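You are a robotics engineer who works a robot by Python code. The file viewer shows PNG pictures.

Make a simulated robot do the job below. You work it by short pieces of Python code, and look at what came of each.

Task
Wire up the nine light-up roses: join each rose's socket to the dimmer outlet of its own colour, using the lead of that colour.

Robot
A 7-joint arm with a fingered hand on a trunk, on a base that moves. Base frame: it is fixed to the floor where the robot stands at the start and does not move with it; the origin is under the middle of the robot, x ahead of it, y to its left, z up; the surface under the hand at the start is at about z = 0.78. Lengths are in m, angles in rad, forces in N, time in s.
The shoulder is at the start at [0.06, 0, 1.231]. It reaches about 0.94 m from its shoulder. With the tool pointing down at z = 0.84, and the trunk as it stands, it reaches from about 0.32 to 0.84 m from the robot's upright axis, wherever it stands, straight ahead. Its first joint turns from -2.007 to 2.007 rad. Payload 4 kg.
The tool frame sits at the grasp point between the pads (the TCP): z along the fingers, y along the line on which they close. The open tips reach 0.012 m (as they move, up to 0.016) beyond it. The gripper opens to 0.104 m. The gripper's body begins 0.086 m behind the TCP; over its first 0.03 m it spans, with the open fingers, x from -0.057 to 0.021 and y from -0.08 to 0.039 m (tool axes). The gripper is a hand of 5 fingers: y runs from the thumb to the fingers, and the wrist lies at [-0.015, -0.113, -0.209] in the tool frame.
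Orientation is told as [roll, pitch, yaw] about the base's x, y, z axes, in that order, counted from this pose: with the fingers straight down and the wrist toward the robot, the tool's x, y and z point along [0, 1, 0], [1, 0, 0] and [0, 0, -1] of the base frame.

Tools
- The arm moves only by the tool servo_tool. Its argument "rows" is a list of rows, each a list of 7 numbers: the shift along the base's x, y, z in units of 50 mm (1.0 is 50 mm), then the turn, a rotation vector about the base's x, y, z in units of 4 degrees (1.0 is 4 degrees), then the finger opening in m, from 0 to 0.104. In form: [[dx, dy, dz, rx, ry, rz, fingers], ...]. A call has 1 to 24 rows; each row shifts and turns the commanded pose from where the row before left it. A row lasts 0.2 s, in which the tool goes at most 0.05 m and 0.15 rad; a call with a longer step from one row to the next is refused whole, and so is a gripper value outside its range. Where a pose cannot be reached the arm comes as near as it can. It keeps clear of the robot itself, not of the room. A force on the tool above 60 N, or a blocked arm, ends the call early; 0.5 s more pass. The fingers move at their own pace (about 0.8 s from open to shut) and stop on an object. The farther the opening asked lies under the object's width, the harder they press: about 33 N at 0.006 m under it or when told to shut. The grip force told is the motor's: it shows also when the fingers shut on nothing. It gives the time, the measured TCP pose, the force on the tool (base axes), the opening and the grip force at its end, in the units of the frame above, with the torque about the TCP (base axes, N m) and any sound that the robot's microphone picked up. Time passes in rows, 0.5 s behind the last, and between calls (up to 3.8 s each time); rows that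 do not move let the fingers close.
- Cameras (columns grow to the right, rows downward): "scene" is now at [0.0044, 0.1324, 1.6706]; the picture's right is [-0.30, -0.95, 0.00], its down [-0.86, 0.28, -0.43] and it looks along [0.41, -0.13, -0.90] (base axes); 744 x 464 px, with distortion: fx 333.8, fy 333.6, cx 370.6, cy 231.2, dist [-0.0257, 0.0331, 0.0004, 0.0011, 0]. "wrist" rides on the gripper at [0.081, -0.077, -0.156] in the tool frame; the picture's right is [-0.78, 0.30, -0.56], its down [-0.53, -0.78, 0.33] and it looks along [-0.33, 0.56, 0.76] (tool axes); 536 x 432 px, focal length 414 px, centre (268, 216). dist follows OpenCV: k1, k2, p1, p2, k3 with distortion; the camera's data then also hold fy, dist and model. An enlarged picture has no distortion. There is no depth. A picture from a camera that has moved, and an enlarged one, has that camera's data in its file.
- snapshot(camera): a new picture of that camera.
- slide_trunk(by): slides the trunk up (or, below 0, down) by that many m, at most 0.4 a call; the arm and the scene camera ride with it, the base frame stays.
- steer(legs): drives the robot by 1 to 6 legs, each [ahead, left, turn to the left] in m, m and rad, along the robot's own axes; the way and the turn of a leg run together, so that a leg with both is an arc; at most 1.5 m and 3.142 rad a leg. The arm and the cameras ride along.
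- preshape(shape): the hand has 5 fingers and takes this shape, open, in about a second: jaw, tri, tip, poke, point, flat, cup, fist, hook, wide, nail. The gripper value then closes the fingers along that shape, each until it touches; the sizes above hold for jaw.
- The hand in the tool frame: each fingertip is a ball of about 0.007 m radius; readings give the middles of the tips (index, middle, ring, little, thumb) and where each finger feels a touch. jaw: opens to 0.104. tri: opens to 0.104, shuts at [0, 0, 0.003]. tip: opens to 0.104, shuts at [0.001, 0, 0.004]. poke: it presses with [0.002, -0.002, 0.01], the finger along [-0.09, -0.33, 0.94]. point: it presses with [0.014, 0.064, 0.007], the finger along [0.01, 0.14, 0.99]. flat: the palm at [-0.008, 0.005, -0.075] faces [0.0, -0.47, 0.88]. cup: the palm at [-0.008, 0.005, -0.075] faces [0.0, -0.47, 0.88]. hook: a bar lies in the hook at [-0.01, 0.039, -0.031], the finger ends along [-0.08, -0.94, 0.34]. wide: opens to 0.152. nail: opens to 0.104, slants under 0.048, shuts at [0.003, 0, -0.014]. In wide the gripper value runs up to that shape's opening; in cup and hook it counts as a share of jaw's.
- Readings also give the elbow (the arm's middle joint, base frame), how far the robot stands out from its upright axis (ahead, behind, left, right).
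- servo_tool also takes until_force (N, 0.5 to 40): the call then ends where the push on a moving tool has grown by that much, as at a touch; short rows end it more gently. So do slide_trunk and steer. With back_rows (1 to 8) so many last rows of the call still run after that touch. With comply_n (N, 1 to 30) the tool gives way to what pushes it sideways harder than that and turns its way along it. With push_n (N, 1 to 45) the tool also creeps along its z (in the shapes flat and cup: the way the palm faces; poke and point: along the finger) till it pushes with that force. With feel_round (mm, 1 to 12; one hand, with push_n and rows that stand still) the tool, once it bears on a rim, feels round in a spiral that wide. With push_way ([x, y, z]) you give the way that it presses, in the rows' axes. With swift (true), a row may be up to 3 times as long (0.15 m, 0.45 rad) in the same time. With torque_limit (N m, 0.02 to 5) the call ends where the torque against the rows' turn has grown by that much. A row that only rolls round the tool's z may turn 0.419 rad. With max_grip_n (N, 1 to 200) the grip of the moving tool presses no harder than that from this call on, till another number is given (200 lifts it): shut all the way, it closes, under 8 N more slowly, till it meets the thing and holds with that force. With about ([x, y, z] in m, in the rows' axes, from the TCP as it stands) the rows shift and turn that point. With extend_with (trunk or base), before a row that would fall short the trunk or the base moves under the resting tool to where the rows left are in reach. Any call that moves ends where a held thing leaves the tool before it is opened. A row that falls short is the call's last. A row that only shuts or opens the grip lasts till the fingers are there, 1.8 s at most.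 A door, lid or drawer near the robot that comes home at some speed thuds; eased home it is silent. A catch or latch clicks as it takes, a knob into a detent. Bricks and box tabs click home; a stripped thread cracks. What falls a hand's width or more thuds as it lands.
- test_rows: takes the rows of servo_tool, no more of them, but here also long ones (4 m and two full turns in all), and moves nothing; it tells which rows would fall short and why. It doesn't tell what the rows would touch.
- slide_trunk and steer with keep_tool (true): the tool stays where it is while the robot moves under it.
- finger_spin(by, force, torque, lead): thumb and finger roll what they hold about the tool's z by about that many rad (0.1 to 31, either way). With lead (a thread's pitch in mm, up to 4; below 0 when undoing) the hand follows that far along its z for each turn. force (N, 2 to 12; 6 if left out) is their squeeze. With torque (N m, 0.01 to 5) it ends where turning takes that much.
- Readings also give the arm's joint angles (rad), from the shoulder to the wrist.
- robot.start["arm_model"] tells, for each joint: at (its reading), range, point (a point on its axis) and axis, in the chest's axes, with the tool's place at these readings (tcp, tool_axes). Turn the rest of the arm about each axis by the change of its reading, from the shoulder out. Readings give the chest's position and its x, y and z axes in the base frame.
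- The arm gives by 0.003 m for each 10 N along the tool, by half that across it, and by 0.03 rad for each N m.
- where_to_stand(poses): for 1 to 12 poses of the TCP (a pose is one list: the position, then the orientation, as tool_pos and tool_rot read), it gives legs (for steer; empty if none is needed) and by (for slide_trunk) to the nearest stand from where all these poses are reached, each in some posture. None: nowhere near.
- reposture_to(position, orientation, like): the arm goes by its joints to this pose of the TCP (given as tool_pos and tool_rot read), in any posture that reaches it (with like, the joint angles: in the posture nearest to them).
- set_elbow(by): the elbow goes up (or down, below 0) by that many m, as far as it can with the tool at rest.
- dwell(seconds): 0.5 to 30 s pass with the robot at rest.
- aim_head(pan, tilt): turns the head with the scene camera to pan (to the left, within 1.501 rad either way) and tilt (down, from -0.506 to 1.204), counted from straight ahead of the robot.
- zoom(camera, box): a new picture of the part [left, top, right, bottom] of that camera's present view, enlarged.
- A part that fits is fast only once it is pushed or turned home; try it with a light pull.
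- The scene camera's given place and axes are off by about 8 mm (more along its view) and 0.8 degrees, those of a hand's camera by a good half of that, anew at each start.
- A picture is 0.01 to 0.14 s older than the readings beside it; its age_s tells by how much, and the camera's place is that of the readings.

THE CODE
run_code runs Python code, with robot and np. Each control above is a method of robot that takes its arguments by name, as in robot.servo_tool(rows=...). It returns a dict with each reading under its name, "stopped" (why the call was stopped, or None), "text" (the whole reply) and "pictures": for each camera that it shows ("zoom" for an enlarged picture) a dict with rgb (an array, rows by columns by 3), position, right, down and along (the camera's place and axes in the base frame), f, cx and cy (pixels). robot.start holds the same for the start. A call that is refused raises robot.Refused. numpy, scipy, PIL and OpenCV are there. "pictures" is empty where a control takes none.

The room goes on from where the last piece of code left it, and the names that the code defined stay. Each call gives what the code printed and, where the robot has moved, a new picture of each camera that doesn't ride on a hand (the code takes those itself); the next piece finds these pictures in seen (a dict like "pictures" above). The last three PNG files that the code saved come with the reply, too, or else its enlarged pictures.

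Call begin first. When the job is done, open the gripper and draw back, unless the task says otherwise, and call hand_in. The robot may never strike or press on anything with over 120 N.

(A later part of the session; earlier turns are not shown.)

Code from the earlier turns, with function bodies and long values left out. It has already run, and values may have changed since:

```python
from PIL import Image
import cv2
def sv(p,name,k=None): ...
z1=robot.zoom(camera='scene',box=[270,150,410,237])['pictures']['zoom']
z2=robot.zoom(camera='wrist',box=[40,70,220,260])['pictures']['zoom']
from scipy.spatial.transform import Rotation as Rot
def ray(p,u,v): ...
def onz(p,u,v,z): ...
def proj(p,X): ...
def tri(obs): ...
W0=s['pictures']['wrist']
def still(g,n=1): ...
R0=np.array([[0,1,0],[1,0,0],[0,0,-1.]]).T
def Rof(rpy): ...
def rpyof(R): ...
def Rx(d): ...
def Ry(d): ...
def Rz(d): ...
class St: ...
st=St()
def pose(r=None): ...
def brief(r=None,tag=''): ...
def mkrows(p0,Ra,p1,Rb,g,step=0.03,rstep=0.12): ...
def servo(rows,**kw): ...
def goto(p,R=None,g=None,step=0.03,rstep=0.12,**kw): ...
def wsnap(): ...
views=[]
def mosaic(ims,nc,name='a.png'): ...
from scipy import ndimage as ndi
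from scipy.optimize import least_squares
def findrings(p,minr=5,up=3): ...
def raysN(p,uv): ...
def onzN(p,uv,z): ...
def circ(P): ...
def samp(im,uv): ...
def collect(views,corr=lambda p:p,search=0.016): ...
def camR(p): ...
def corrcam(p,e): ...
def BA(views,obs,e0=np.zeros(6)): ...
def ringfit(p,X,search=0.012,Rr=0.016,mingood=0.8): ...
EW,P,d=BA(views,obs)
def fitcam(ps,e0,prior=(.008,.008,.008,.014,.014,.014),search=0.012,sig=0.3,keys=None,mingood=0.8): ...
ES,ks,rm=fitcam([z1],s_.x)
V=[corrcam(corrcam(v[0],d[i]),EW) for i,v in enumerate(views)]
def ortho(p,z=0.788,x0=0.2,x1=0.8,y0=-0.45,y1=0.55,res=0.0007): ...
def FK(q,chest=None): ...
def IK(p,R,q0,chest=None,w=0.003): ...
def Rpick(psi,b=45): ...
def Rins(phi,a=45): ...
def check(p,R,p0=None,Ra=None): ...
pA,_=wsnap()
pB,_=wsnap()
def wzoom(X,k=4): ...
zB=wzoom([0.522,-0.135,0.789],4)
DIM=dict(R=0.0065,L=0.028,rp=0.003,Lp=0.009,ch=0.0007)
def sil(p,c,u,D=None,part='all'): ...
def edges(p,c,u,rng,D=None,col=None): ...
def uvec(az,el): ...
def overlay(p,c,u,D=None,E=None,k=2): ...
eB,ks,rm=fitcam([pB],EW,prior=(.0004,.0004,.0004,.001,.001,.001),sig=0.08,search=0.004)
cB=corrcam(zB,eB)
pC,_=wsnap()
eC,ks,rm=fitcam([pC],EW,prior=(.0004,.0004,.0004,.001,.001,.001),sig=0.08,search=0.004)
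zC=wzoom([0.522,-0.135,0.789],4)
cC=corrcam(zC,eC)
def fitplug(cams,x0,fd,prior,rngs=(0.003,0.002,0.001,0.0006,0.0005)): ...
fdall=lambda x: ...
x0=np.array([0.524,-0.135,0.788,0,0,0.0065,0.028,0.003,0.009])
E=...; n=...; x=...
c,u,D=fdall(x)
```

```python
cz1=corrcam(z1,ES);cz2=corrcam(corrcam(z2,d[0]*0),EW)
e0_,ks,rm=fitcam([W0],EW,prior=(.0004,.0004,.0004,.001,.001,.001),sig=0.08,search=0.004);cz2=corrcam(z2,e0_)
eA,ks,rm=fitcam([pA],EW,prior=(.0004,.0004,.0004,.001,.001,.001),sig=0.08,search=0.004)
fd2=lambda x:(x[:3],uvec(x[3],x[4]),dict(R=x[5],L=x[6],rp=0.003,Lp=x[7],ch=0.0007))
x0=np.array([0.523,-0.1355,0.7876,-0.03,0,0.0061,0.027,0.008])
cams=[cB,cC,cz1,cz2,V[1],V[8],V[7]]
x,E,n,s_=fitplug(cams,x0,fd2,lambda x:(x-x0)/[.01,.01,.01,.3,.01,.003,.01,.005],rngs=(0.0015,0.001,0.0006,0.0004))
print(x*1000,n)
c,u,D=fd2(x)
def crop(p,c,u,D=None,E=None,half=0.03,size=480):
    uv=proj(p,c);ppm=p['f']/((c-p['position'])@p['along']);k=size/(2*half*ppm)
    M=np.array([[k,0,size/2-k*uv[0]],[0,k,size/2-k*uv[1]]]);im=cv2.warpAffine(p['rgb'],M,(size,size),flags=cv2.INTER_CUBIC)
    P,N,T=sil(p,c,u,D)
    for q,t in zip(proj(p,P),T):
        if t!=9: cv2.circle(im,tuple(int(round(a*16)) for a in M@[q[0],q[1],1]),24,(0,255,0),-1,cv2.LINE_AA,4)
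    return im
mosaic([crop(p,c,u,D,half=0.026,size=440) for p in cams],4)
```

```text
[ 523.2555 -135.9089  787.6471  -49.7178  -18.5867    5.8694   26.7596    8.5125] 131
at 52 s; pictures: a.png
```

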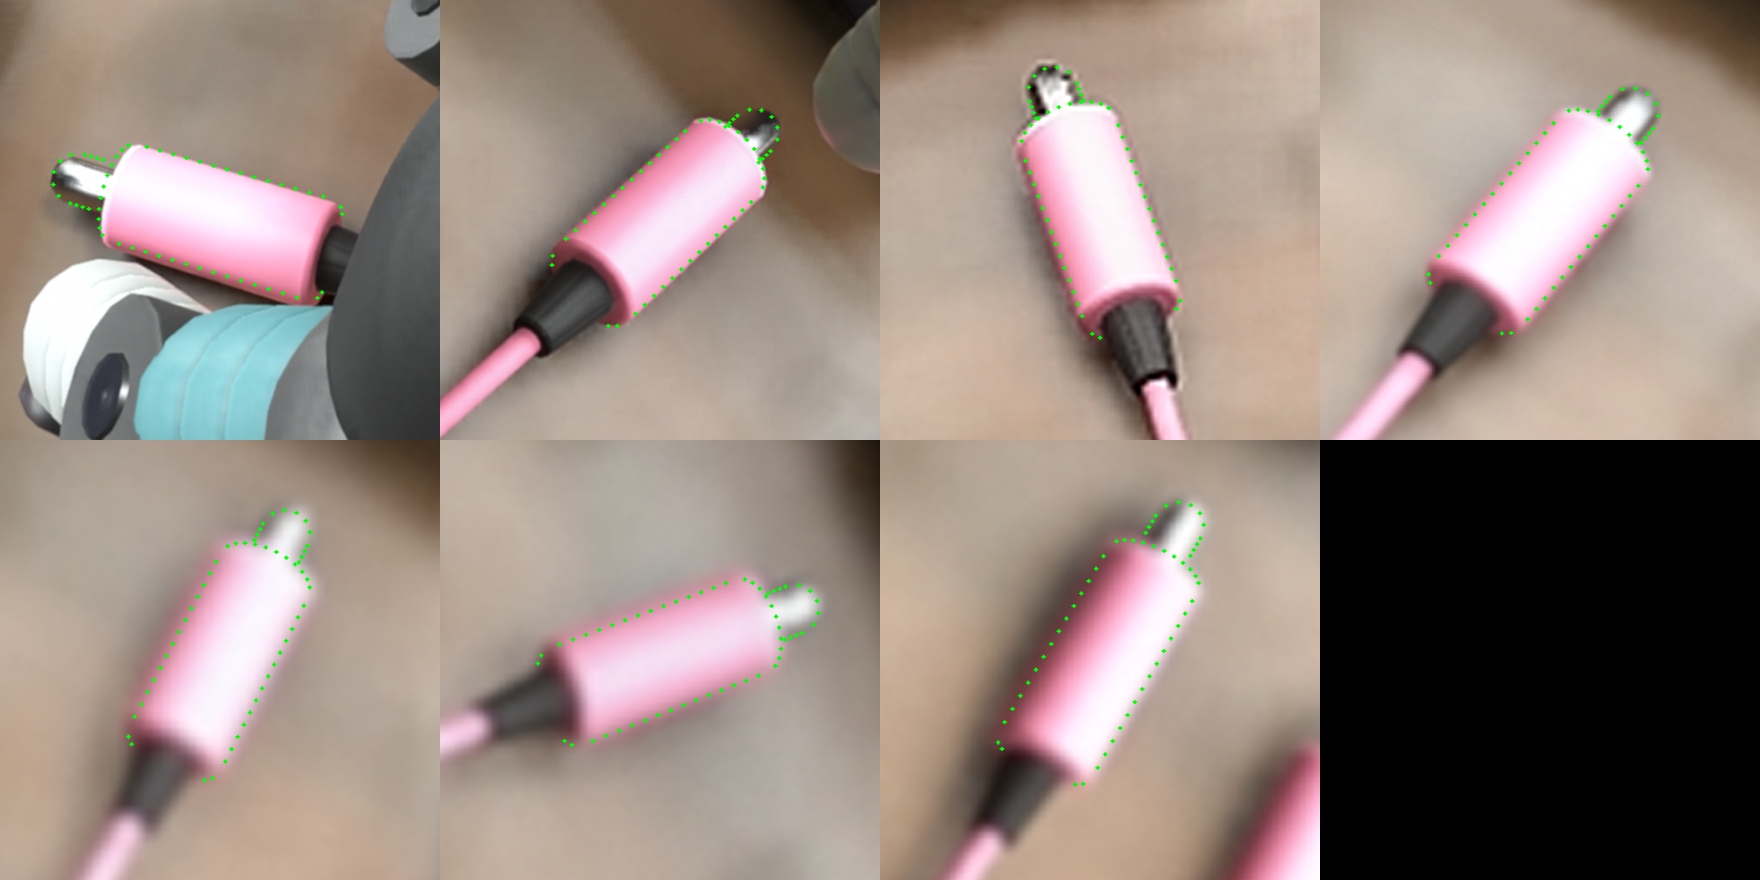

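```python
fd3=lambda x:(x[:3],uvec(x[3],x[4]),dict(R=x[5],L=x[6],rp=0.00275,Lp=x[7],ch=0.0007))
x0=x.copy();x0[4]=0
x,E,n,s_=fitplug([cB,cC],x0,fd3,lambda x:(x-x0)/[.01,.01,.00002,.3,.0005,.003,.01,.005],rngs=(0.001,0.0006,0.0004));print(x*1000,n)
DIM=dict(R=x[5],L=x[6],rp=0.00275,Lp=x[7],ch=0.0007);ZP=0.7876;ZT=0.7815
plug=(x[:3].copy(),x[3])
allv=views
CT=np.mean([pose(r)[1].T@(p['position']-pose(r)[0]) for p,r in views],0)
CR=Rot.from_matrix([pose(r)[1].T@camR(p) for p,r in views]).mean().as_matrix()
# true camera in tool frame
CRt=CR@Rot.from_rotvec(EW[3:]).as_matrix();CTt=CT+CR@EW[:3];print(CT,CTt)
def toolof(pc):
    R=camR(pc)@CRt.T;return pc['position']-R@CTt,R
def cpose():
    p,_=wsnap();return toolof(corrcam(p,EW))
def go(p,R=None,g=None,step=0.03,rstep=0.12,settle=0,**kw):
    p0,Ra=cpose()
    if R is None:R=Ra
    if g is None:g=st.g
    rows=mkrows(p0,Ra,p,R,g,step,rstep)+still(g,settle)
    for i in range(0,len(rows),24):
        r=servo(rows[i:i+24],**kw)
        if r['stopped']: print('STOPPED',r['stopped']);break
    return r
def rel(dp,g=None,n=1,settle=0,**kw):
    g=st.g if g is None else g
    return servo([list(map(float,np.array(dp)/n/0.05))+[0,0,0,g]]*n+still(g,settle),**kw)
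PIN=np.array([0.0007,-0.001,0.0032])
psi=np.degrees(plug[1]);Rp=Rpick(psi);u=uvec(plug[1],0)
tgt=plug[0]-0.0025*u-Rp@PIN
go(tgt+[-0.02,0,0.06],Rp,g=0.032);go(tgt+[0,0,0.02],Rp,settle=2);brief();print(cpose()[0]-tgt)
go(tgt+[0,0,0.012],Rp,settle=2);print(cpose()[0]-tgt)
r=rel([0,0,-0.014],n=7,until_force=2.5);print(r['text']);print(cpose()[0]-tgt)
sv(wsnap()[0],'a.png',2)
```

```text
[ 523.0611 -135.548   787.6457  -53.1986    0.0032    6.3986   25.7696    9.2564] 62
[ 0.0821 -0.0771 -0.1558] [ 0.0803 -0.0767 -0.1586]
 t 56.6 p [0.5189, -0.1374, 0.8108] rot [0.787, 0.002, -1.621] F [0.58, -0.17, -0.95] op 0.0312 gf 0.0 q [-0.204, 1.431, -0.232, 1.861, 0.822, -0.874, 1.353] 
[ 0.001  -0.0001  0.021 ]
[-0.0021  0.0003  0.0111]
time: 59.4
tool_pos: [0.5161, -0.1377, 0.7925]
tool_rot: [0.789, 0.002, -1.628]
wrist_force: [0.2, -0.2, 1.6]
torque: [0.02, -0.03, 0.0]
opening: 0.0314
finger_force: 0.1
shape: tip
fingertips: [[-0.0003, 0.0224, 0.0032], [-0.0088, -0.0042, -0.047], [-0.0246, -0.0075, -0.0555], [-0.0365, -0.0083, -0.0619], [0.0002, -0.0242, 0.003]]
touch: [-, -, -, -, [-0.0055, -0.0252, 0.0123]]
joint angles: [-0.197, 1.482, -0.222, 1.817, 0.84, -0.883, 1.351]
elbow: [0.4036, 0.0675, 1.2667]
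joints allow a turn about the tool's z of: [3.316, -1.222]
trunk travel left (down, up): [-0.816, 0.174]
robot x, y, heading: [-0.0008, -0.002, -0.001]
stands out: [0.532, 0.276, 0.276, 0.276]
chest position: [0.0018, 0.0006, 1.2353]
chest axes: [[1.0, 0.0, -0.0016], [0.0, 1.0, -0.0007], [0.0016, 0.0007, 1.0]]
head pan, tilt: [-0.311, 1.124]
stopped in row 7: the force on the tool changed by as much as was asked; the commanded pose now lies on the row's line, as far along as the tool got
[-0.002  -0.0007  0.0012]
at 59 s; pictures: scene, a.png
```

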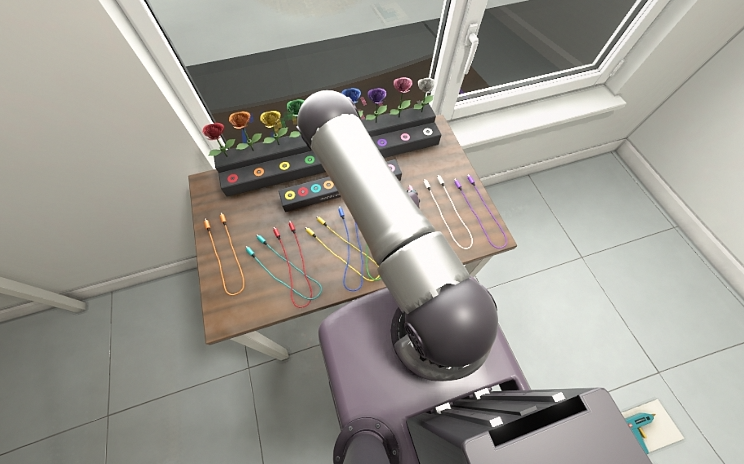

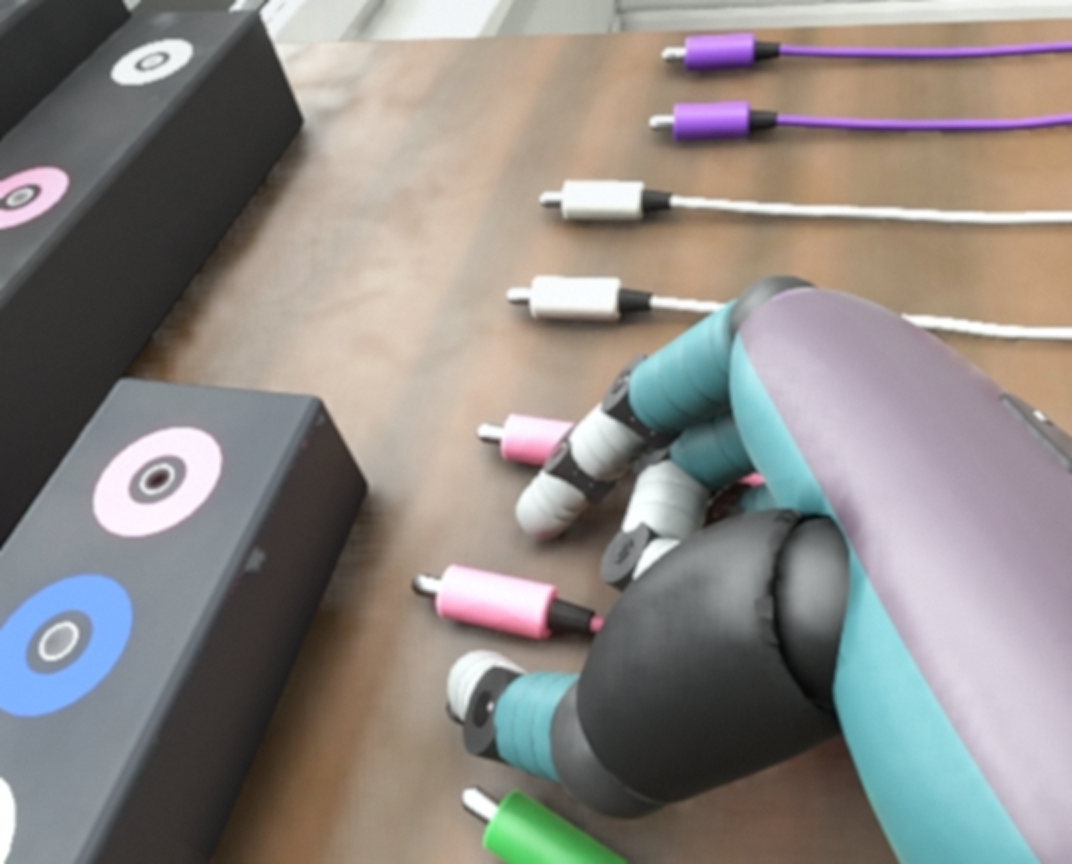

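```python
DIM=dict(R=0.0064,L=0.026,rp=0.00275,Lp=0.009,ch=0.0007)
def wloc(keys=None):
    p,_=wsnap();e,ks,rm=fitcam([p],EW,prior=(.0006,.0006,.0006,.0015,.0015,.0015),sig=0.08,search=0.004,keys=keys);return p,e,ks,rm
def plugtable(pc,c0,az0,rngs=(0.002,0.001,0.0006,0.0004)):
    x0=np.array([c0[0],c0[1],az0])
    x,E,n,s=fitplug([pc],x0,lambda x:(np.array([x[0],x[1],ZP]),uvec(x[2],0),DIM),lambda x:(x-x0)/[.01,.01,.3],rngs)
    return np.array([x[0],x[1],ZP]),x[2],n
p,e,ks,rm=wloc();t,R=toolof(corrcam(p,e));print(ks,rm,t-tgt)
zc=corrcam(wzoom(plug[0]),e);c,az,n=plugtable(zc,*plug);print(c,az,n,'in tool',R.T@(c-t))
i0=crop(zc,c,uvec(az,0),half=0.026)
rel([0.001,0,0.0003])
r=servo(still(0.0,1),max_grip_n=15);r=servo(still(0.0,2));print(r['text'])
p,e,ks,rm=wloc();t,R=toolof(corrcam(p,e))
zc=corrcam(wzoom(plug[0]),e);c2,az2,n=plugtable(zc,*plug);print(c2,az2,n,'in tool',R.T@(c2-t))
mosaic([i0,crop(zc,c2,uvec(az2,0),half=0.026)],2);sv(zc,'b.png',2)
```

```text
['dpink', 'rwhite'] 0.009448399126095016 [-0.0007 -0.0014  0.0023]
[ 0.5232 -0.1356  0.7876] -0.04696817819957892 34 in tool [ 0.0013 -0.0024  0.0072]
time: 62.4
tool_pos: [0.5163, -0.1371, 0.7919]
tool_rot: [0.789, 0.001, -1.628]
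wrist_force: [0.3, -0.8, 1.2]
mean force: [0.34, 0.06, 1.08]
torque: [-0.03, -0.02, -0.01]
opening: 0.005
finger_force: 7.0
shape: tip
fingertips: [[0.0011, 0.0088, 0.0035], [-0.0093, -0.0022, -0.0579], [-0.0252, -0.0056, -0.0652], [-0.0374, -0.0062, -0.0708], [0.0009, -0.0117, 0.0026]]
touch: [[0.0006, 0.0053, 0.0049], -, -, -, [0.0005, -0.006, 0.0043]]
joint angles: [-0.197, 1.482, -0.222, 1.815, 0.841, -0.881, 1.349]
elbow: [0.4014, 0.0691, 1.2676]
joints allow a turn about the tool's z of: [3.316, -1.222]
trunk travel left (down, up): [-0.816, 0.174]
robot x, y, heading: [-0.0008, -0.002, -0.001]
stands out: [0.532, 0.276, 0.276, 0.276]
chest position: [0.0018, 0.0006, 1.2353]
chest axes: [[1.0, 0.0, -0.0017], [0.0, 1.0, -0.0007], [0.0017, 0.0007, 1.0]]
head pan, tilt: [-0.311, 1.124]
[ 0.5226 -0.136   0.7876] -0.014300362291587907 27 in tool [ 0.0002 -0.0014  0.0069]
at 62 s; pictures: scene, a.png, b.png
```

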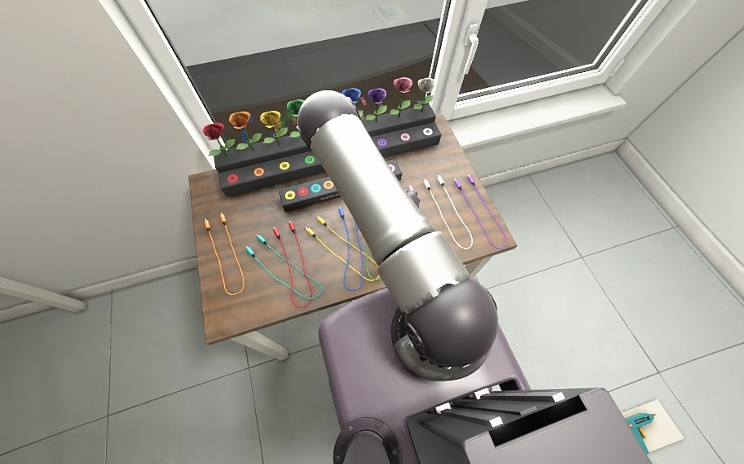

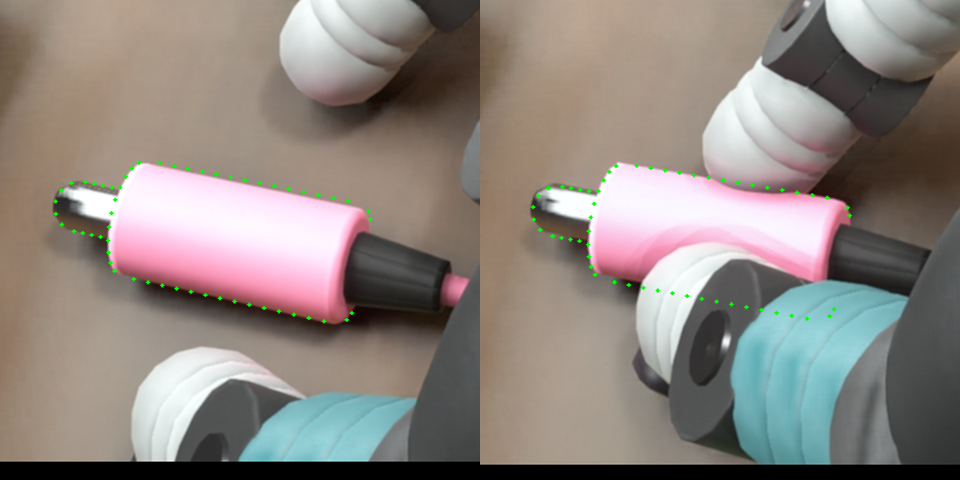

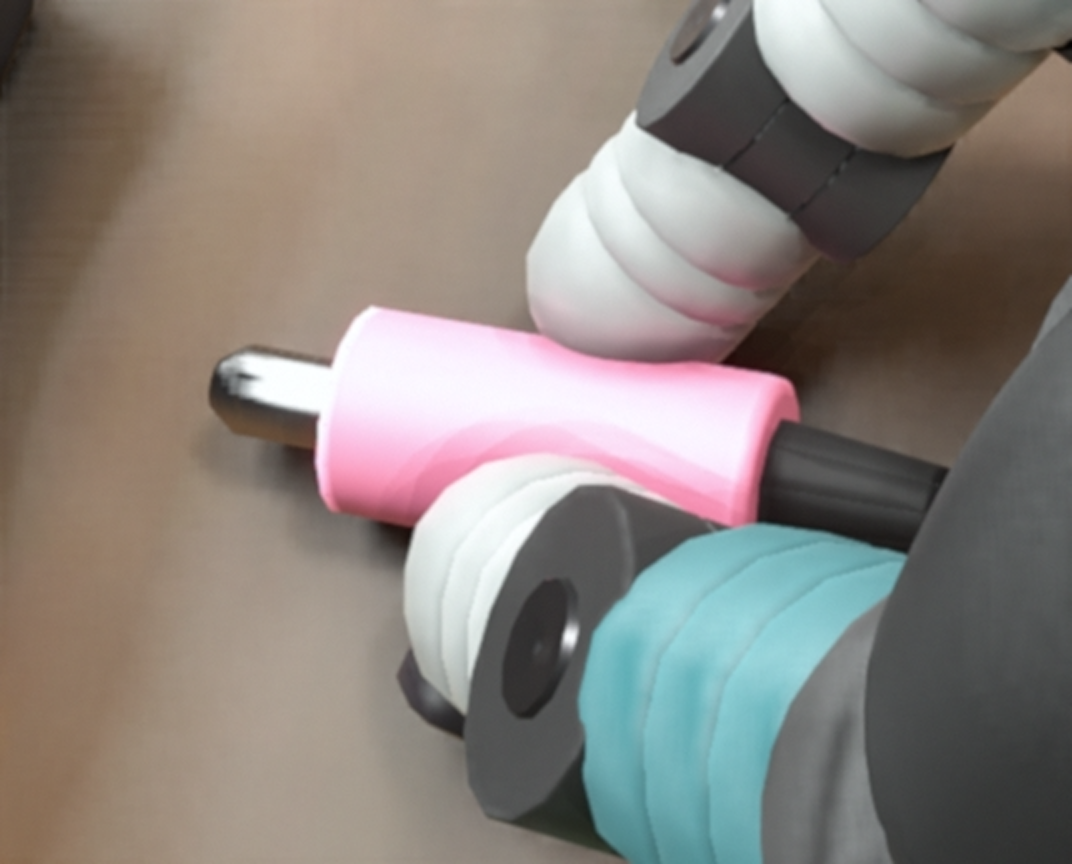

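```python
r=robot.dwell(seconds=1.0);st.r=r;print(r['opening'],r['finger_force'],r['fingertips'],r.get('touch'))
ims=[wzoom(plug[0])['rgb']]
r=servo(still(0.022,3));print(r['opening'],r['finger_force'],r.get('touch'));ims.append(wzoom(plug[0])['rgb'])
for f in (3,5):
    r=servo(still(0.0,1),max_grip_n=f);r=servo(still(0.0,5));print(f,r['opening'],r['finger_force'],r['fingertips'][0],r['fingertips'][4],r.get('touch'));ims.append(wzoom(plug[0])['rgb'])
mosaic(ims,2)
```

```text
0.005 6.6 [[0.0011, 0.0088, 0.0035], [-0.0093, -0.0018, -0.0579], [-0.0253, -0.0052, -0.0657], [-0.0372, -0.0044, -0.0704], [0.0009, -0.0117, 0.0026]] [[-0.0003, 0.0059, 0.005], None, None, None, [0.0007, -0.0064, 0.0041]]
0.0196 0.1 [[-0.005, 0.0189, 0.0116], None, None, None, [-0.0055, -0.0212, 0.0114]]
3 0.0004 2.7 [0.0008, 0.0059, 0.0052] [0.0016, -0.0153, 0.0032] [[0.0002, 0.0013, 0.0055], None, None, None, [-0.0008, -0.0115, 0.0063]]
5 0.0017 3.6 [0.0008, 0.0059, 0.0052] [0.0009, -0.0162, 0.0032] [[0.0002, 0.0006, 0.0052], None, None, None, [-0.0002, -0.0101, 0.0052]]
at 69 s; pictures: scene, a.png
```

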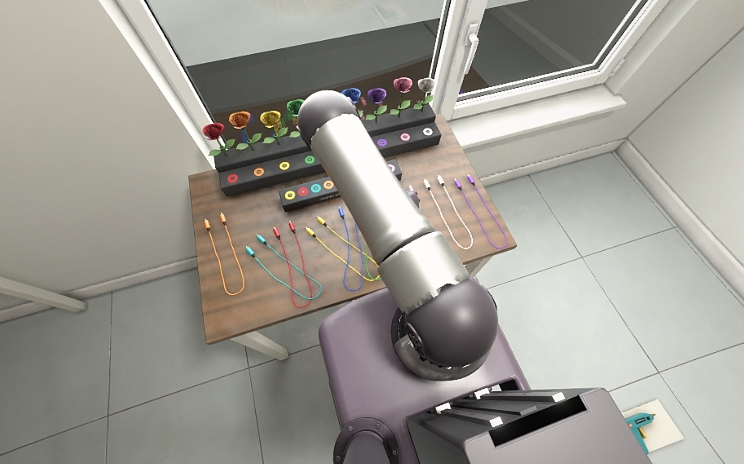

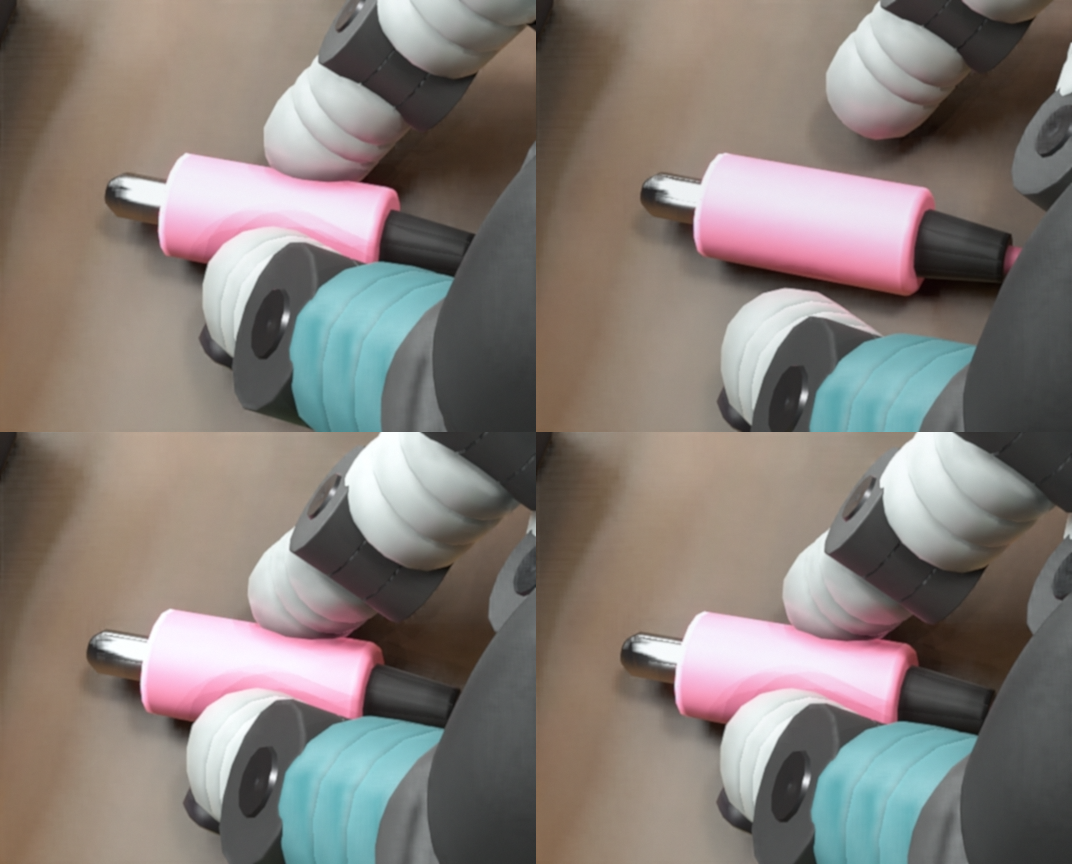

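```python
def fing(r=None):
    r=r or st.r;print('op',r['opening'],'gf',r['finger_force'],'idx',r['fingertips'][0],'th',r['fingertips'][4],'touch',r.get('touch'))
r=servo(still(0.028,3),max_grip_n=200);fing()
p,e,ks,rm=wloc();t,R=toolof(corrcam(p,e))
zc=corrcam(wzoom(plug[0]),e);c,az,n=plugtable(zc,*plug);print(c,az,n,'in tool',R.T@(c-t))
rel([0.0005,c[1]-plug[0][1],0.0005])
r=servo(still(0.0,1));fing();r=servo(still(0.0,5));fing()
ims=[wzoom(plug[0])['rgb']]
r=rel([0,0,0.024],n=4,settle=2);fing();brief()
t,R=cpose();ims.append(wzoom(t+R@[0.002,0,0.006])['rgb'])
r=rel([-0.01,0,0.07],n=4,settle=2);fing();brief()
t,R=cpose();zc=wzoom(t+R@[0.002,0,0.006]);ims.append(zc['rgb']);ims.append(wsnap()[0]['rgb'])
mosaic(ims,2)
```

```text
op 0.0284 gf 0.1 idx [-0.0004, 0.0206, 0.0041] th [0.0001, -0.022, 0.0028] touch [None, None, None, None, [-0.0058, -0.0232, 0.011]]
[ 0.5236 -0.1336  0.7876] -0.01153050698953162 17 in tool [ 0.0006 -0.0036  0.0073]
op 0.0044 gf 33.5 idx [0.0025, 0.0044, 0.0034] th [0.0038, -0.0055, 0.0007] touch [[-0.002, 0.004, 0.0084], None, None, None, [-0.0024, -0.0049, 0.0068]]
op 0.004 gf 33.1 idx [0.0025, 0.0044, 0.0034] th [0.0038, -0.0055, 0.0007] touch [[-0.0016, 0.0044, 0.0077], None, None, None, [-0.0033, -0.0049, 0.0069]]
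op 0.0039 gf 33.5 idx [0.0025, 0.0044, 0.0034] th [0.0038, -0.0055, 0.0007] touch [[-0.0032, 0.005, 0.0075], None, None, None, [-0.0021, -0.0051, 0.008]]
 t 76.1 p [0.5184, -0.1366, 0.8159] rot [0.784, 0.0, -1.628] F [-0.33, -0.06, 0.54] op 0.0039 gf 33.5 q [-0.202, 1.41, -0.227, 1.873, 0.836, -0.871, 1.337] 
op 0.0039 gf 32.9 idx [0.0025, 0.0044, 0.0034] th [0.002, -0.005, 0.0015] touch [[-0.0032, 0.0044, 0.0078], None, None, None, [-0.0038, -0.0051, 0.0083]]
 t 77.4 p [0.5062, -0.1369, 0.8866] rot [0.784, 0.0, -1.628] F [-0.63, 0.0, -0.06] op 0.0039 gf 32.9 q [-0.213, 1.201, -0.25, 2.054, 0.808, -0.852, 1.314]
at 77 s; pictures: scene, a.png
```

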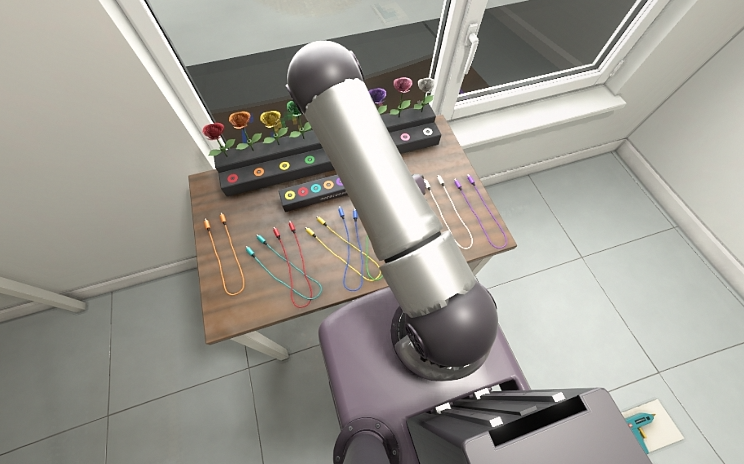

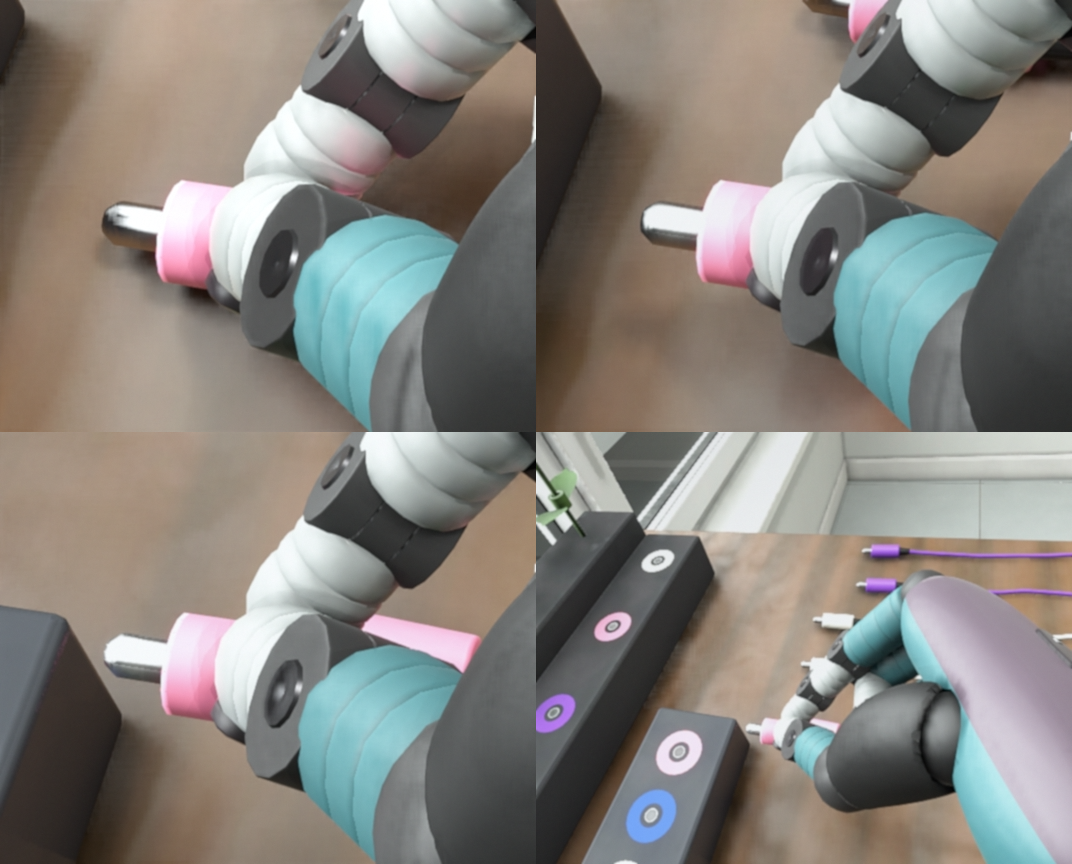

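```python
r=rel([0.01,0,-0.08],n=4);r=rel([0,0,-0.016],n=8,until_force=2.0);fing();brief()
ims=[wzoom(plug[0])['rgb']]
r=servo(still(0.028,3));fing()
p,e,ks,rm=wloc();t,R=toolof(corrcam(p,e))
zc=corrcam(wzoom(plug[0]),e);c,az,n=plugtable(zc,*plug,rngs=(0.003,0.002,0.001,0.0006,0.0004));print(c,az,n,'in tool',R.T@(c-t));ims.append(crop(zc,c,uvec(az,0),half=0.03,size=536)[52:484])
for f in (10,14,18,22):
    r=servo(still(0.0,1),max_grip_n=f);r=servo(still(0.0,5));print(f);fing();ims.append(wzoom(plug[0])['rgb'])
mosaic(ims,3)
```

```text
op 0.0003 gf 21.1 idx [0.0018, 0.0051, 0.0037] th [-0.0024, 0.0003, 0.0007] touch None
 t 80.2 p [0.5177, -0.1343, 0.8051] rot [0.787, 0.003, -1.628] F [-0.5, 0.7, 0.3] op 0.0003 gf 21.1 q [-0.197, 1.438, -0.218, 1.848, 0.841, -0.88, 1.335] STOP stopped in row 3: the force on the tool changed by as much as was asked; the commanded pose now lies on the row's line, as far along as the tool got
op 0.0269 gf 0.0 idx [0.0007, 0.0208, 0.0041] th [0.0003, -0.0228, 0.0032] touch None
[ 0.5226 -0.1351  0.7876] 0.008403817592205981 31 in tool [-0.0093  0.      0.015 ]
10
op 0.0 gf 9.6 idx [0.0017, 0.0003, 0.0036] th [-0.006, -0.0036, 0.0023] touch None
14
op 0.0 gf 14.3 idx [0.0049, -0.0011, 0.0031] th [-0.0048, -0.0013, 0.0021] touch None
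18
op 0.0 gf 18.3 idx [0.0039, -0.0101, -0.002] th [-0.0073, 0.0049, -0.0011] touch None
22
op 0.0 gf 22.0 idx [0.0039, -0.0124, -0.0025] th [-0.0065, 0.0063, -0.0021] touch None
at 93 s; pictures: scene, a.png
```

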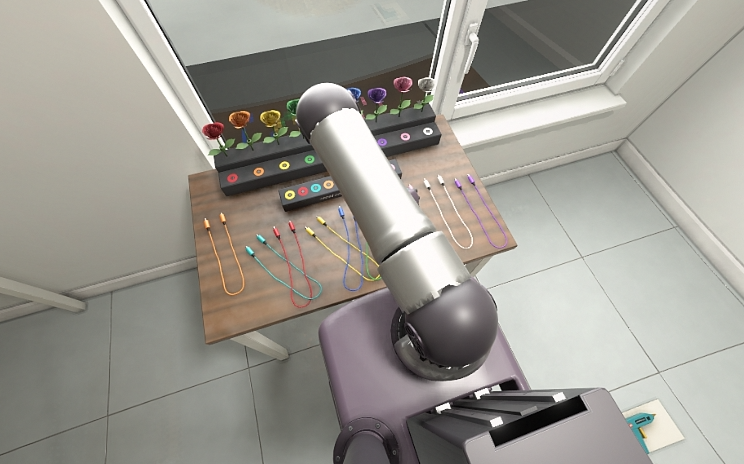

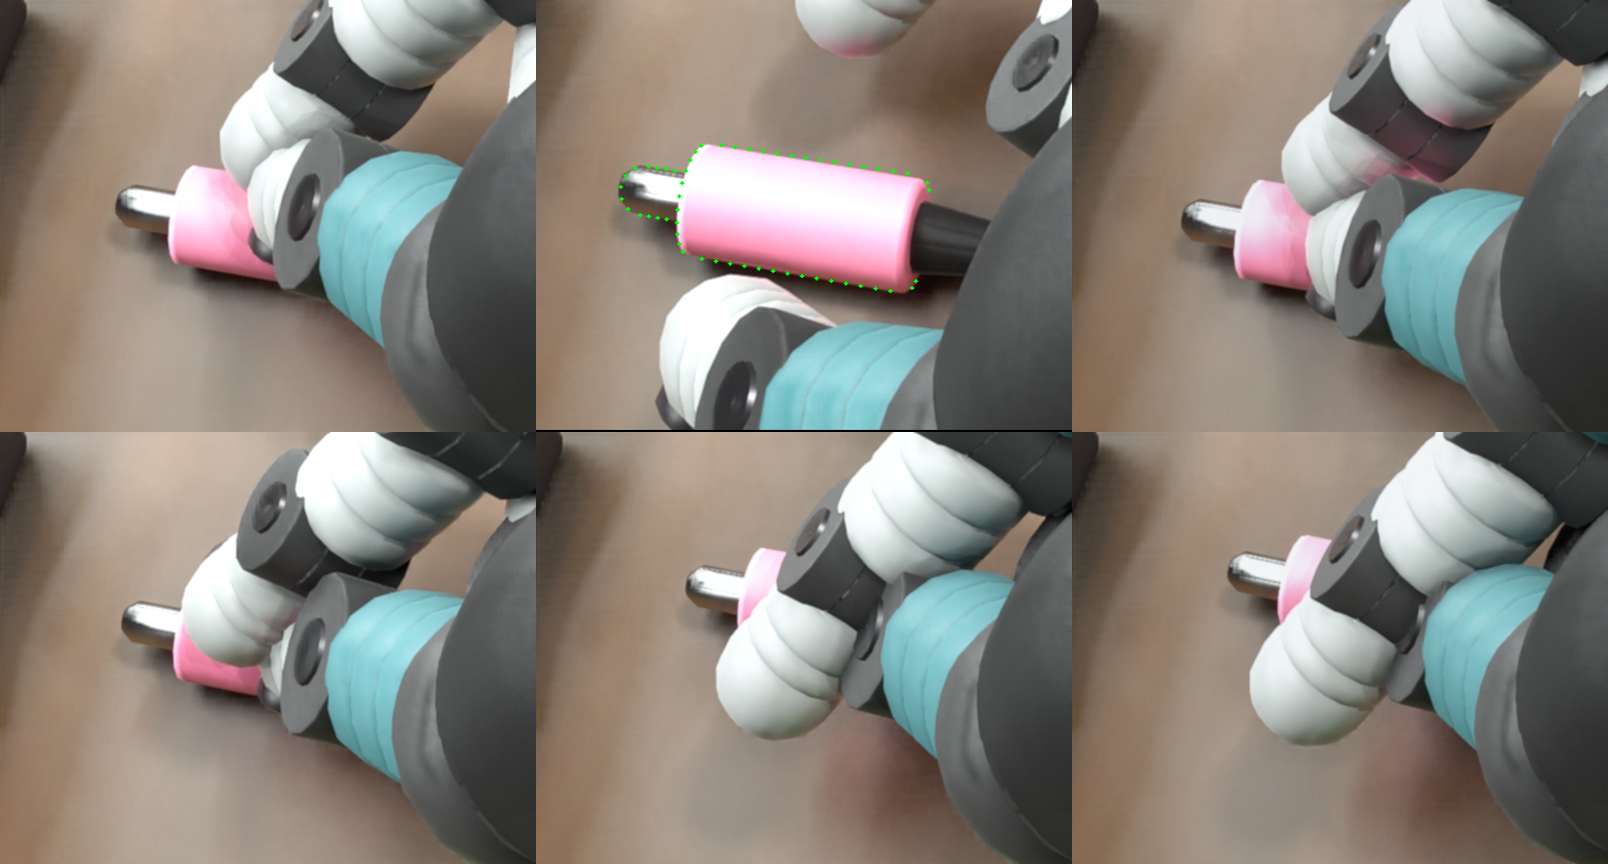

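```python
r=servo(still(0.03,3),max_grip_n=8);r=rel([0,0,0.03],n=2)
st.r=robot.preshape(shape='nail');r=servo(still(0.028,4));fing();print(r['fingertips'])
p,e,ks,rm=wloc();t,R=toolof(corrcam(p,e))
zc=corrcam(wzoom(plug[0]),e);c,az,n=plugtable(zc,plug[0]+[0,-0.003,0],0,rngs=(0.005,0.003,0.002,0.001,0.0006,0.0004));print(c,az,n,'in tool',R.T@(c-t))
mosaic([p['rgb'],crop(zc,c,uvec(az,0),half=0.03,size=536)[52:484]],2)
```

```text
op 0.0276 gf 0.0 idx [0.0021, 0.0212, -0.013] th [0.0021, -0.0218, -0.0148] touch None
[[0.0021, 0.0212, -0.013], [-0.0066, -0.003, -0.0472], [-0.0258, -0.0076, -0.0548], [-0.0358, -0.0079, -0.0622], [0.0021, -0.0218, -0.0148]]
[ 0.5227 -0.1418  0.7876] 0.09874004210115364 11 in tool [-0.0301  0.0073  0.0363]
at 99 s; pictures: scene, a.png
```

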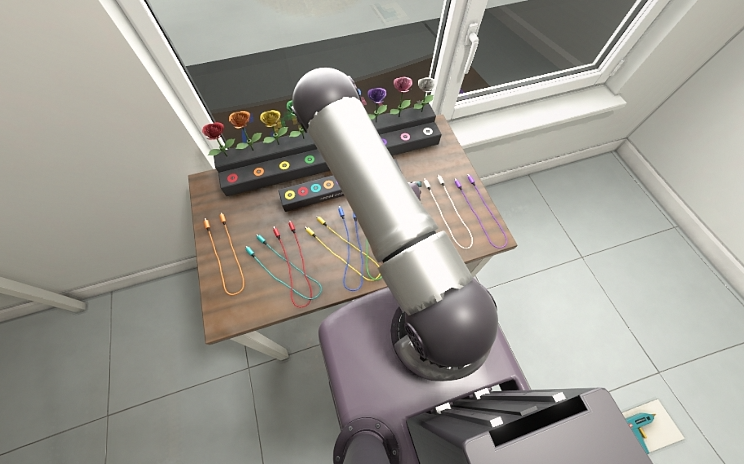

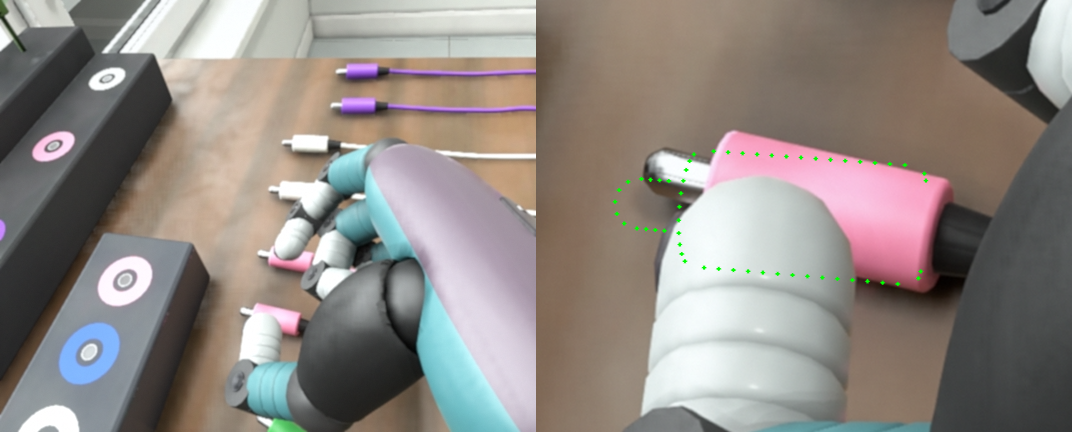

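```python
HUE=dict(red=(178,6),orange=(14,6),yellow=(27,6),green=(64,14),teal=(89,9),blue=(110,9),purple=(135,11),pink=(166,12))
def cmask(im,col):
    h=cv2.cvtColor(im,cv2.COLOR_RGB2HSV).astype(int);H,S,Vv=h[...,0],h[...,1],h[...,2]
    if col=='white': return (S<32)&(Vv>185)
    h0,w=HUE[col];dh=np.abs((H-h0+90)%180-90)
    if col=='pink': return ((dh<w)&(S>25)&(Vv>150)&(S<170))|((S<=25)&(Vv>235))
    if col=='orange': return (dh<w)&(S>105)&(Vv>190)
    if col=='red': return (dh<w)&(S>110)&(Vv>110)
    if col=='yellow': return (dh<w)&(S>80)&(Vv>150)
    return (dh<w)&(S>55)&(Vv>90)
def orthoraw(p,c,half,res=0.0004,z=None):
    n=int(half/res);g=np.arange(n,-n-1,-1)*res
    G=np.stack(list(np.meshgrid(c[0]+g,c[1]+g,indexing='ij'))+[np.full((2*n+1,2*n+1),ZP if z is None else z)],-1)
    uv=proj(p,G);uv[((G-p['position'])@p['along'])<0.01]=-99
    return np.ascontiguousarray(np.clip(samp(p['rgb'],uv),0,255).astype(np.uint8)),G
def findplug(p,col,c0,az0=None,half=0.035):
    im,G=orthoraw(p,c0,half);m=cmask(im,col).astype(np.uint8)
    m=cv2.morphologyEx(m,cv2.MORPH_CLOSE,np.ones((5,5),np.uint8))
    m=cv2.morphologyEx(m,cv2.MORPH_OPEN,cv2.getStructuringElement(cv2.MORPH_ELLIPSE,(19,19)))
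    lab,n=ndi.label(m);best=None
    for i in range(1,n+1):
        Q=G[lab==i][:,:2];a=len(Q)*0.0004**2
        if a<1.2e-4:continue
        c=Q.mean(0);w,vv=np.linalg.eigh(np.cov((Q-c).T));u=vv[:,1];dd=np.linalg.norm(c-c0[:2])
        if best is None or dd<best[0]:best=(dd,c,u,a)
    if best is None:return None
    _,c,u,a=best
    if az0 is not None:
        if u@[np.cos(az0),np.sin(az0)]<0:u=-u
    else:
        f=lambda s:samp(p['rgb'],proj(p,np.array([np.r_[c+s*k*u,ZP] for k in (0.019,0.021,0.023)]))).max(-1).mean()
        if f(1)<f(-1):u=-u
    return np.r_[c,ZP],np.arctan2(u[1],u[0]),a
def locplug(col,c0,az0=None,k=3):
    p,e,ks,rm=wloc();t,R=toolof(corrcam(p,e))
    f=findplug(corrcam(p,e),col,np.array(c0),az0)
    if f is None: print('no plug');return None,None,p['rgb']
    zc=corrcam(wzoom(f[0],k),e);c,az,n=plugtable(zc,f[0],f[1],rngs=(0.003,0.002,0.001,0.0006,0.0004))
    print('plug',col,c,'az',round(np.degrees(az),1),'inl',n,'seed',f[0][:2],round(np.degrees(f[1]),1),'area',round(f[2]*1e6),'rings',len(ks))
    return c,az,crop(zc,c,uvec(az,0),half=0.03,size=536)[52:484]
r=rel([-0.015,0.018,0.005],n=2,settle=2)
c,az,im=locplug('pink',[0.52,-0.143,ZP],0);plug=(c,az)
PINN=np.array([0.0026,-0.0005,-0.014])
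Rp=Rpick(np.degrees(az));tgt=c-0.002*uvec(az,0)-Rp@PINN
go(tgt+[0,0,0.025],Rp,settle=2);print(cpose()[0]-tgt)
r=rel([0,0,-0.026],n=13,until_force=2.0);fing();brief();print(r['torque']);p,e,ks,rm=wloc();t,R=toolof(corrcam(p,e));print(t-tgt,ks)
mosaic([im,p['rgb'],wzoom(c,3)['rgb']],3)
```

```text
plug pink [ 0.5203 -0.1432  0.7876] az -2.4 inl 25 seed [ 0.5222 -0.1439] -4.1 area 357 rings 4
[-0.0008  0.0002  0.0247]
op 0.0273 gf 0.0 idx [0.0021, 0.0212, -0.013] th [0.0021, -0.0218, -0.0148] touch [None, None, None, [-0.0512, 0.0159, -0.0406], None]
 t 103.4 p [0.5261, -0.1457, 0.7868] rot [0.784, -0.001, -1.613] F [0.8, -0.1, 0.1] op 0.0273 gf 0.0 q [-0.161, 1.485, -0.222, 1.785, 0.808, -0.874, 1.323] STOP stopped in row 9: the force on the tool changed by as much as was asked; the commanded pose now lies on the row's line, as far along as the tool got
[0.0, 0.08, -0.05]
[ 0.0007 -0.0015  0.0117] ['dpink', 'rwhite']
at 103 s; pictures: scene, a.png
```

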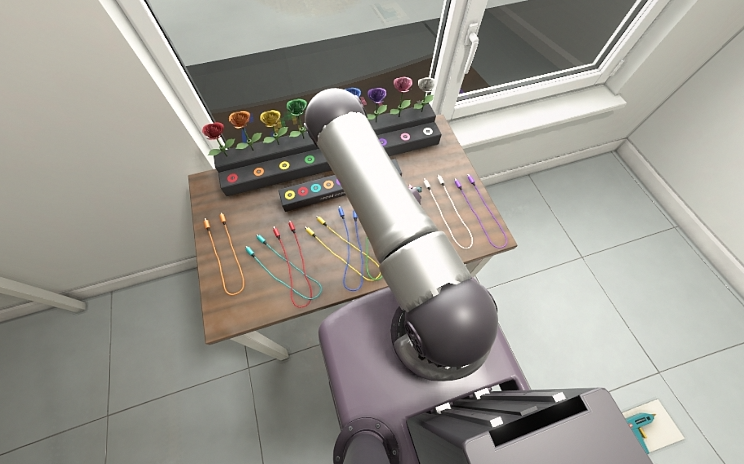

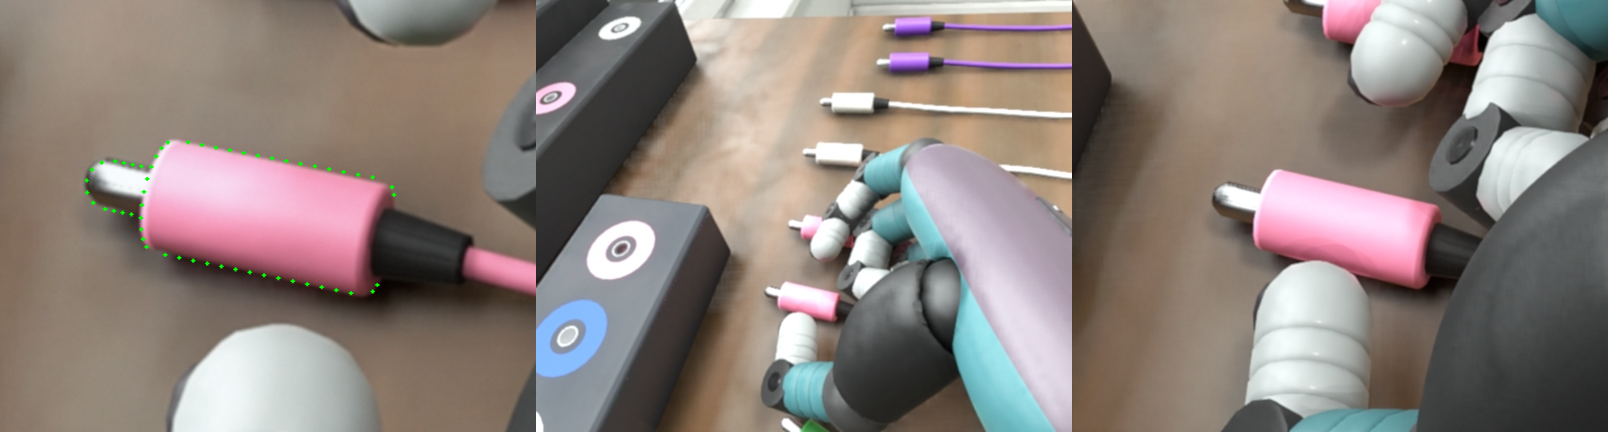

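```python
rel([0,0,0.02],n=2)
c,az=plug;Rp=Rpick(np.degrees(az),30);tgt=c-0.002*uvec(az,0)-Rp@PINN
go(tgt+[0,0,0.02],Rp,settle=2);print(cpose()[0]-tgt)
r=rel([0,0,-0.024],n=12,until_force=2.0);fing();brief();p,e,ks,rm=wloc();t,R=toolof(corrcam(p,e));print(t-tgt,ks)
ims=[p['rgb'],wzoom(c,3)['rgb']]
for f in (5,10,15):
    r=servo(still(0.0,1),max_grip_n=f);r=servo(still(0.0,5));print(f);fing();ims.append(wzoom(c,3)['rgb'])
mosaic(ims,3)
```

```text
[ 0.0003 -0.0007  0.0212]
op 0.0274 gf 0.0 idx [0.0021, 0.0212, -0.013] th [0.0021, -0.0218, -0.0148] touch [[-0.0031, 0.0366, -0.0117], None, None, None, None]
 t 107.8 p [0.5226, -0.1452, 0.7839] rot [0.526, 0.004, -1.612] F [0.0, 0.4, 0.9] op 0.0274 gf 0.0 q [-0.188, 1.396, -0.274, 1.765, 0.988, -0.574, 0.993] STOP stopped in row 8: the force on the tool changed by as much as was asked; the commanded pose now lies on the row's line, as far along as the tool got
[ 0.0001 -0.0016  0.0104] ['dpink']
5
op 0.0 gf 4.8 idx [0.0047, 0.0022, -0.0135] th [0.003, -0.0081, -0.016] touch None
10
op 0.0 gf 9.9 idx [0.005, 0.0018, -0.0148] th [0.003, -0.0081, -0.016] touch None
15
op 0.0 gf 15.5 idx [0.005, 0.0018, -0.0148] th [0.003, -0.0081, -0.016] touch None
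at 115 s; pictures: scene, a.png
```

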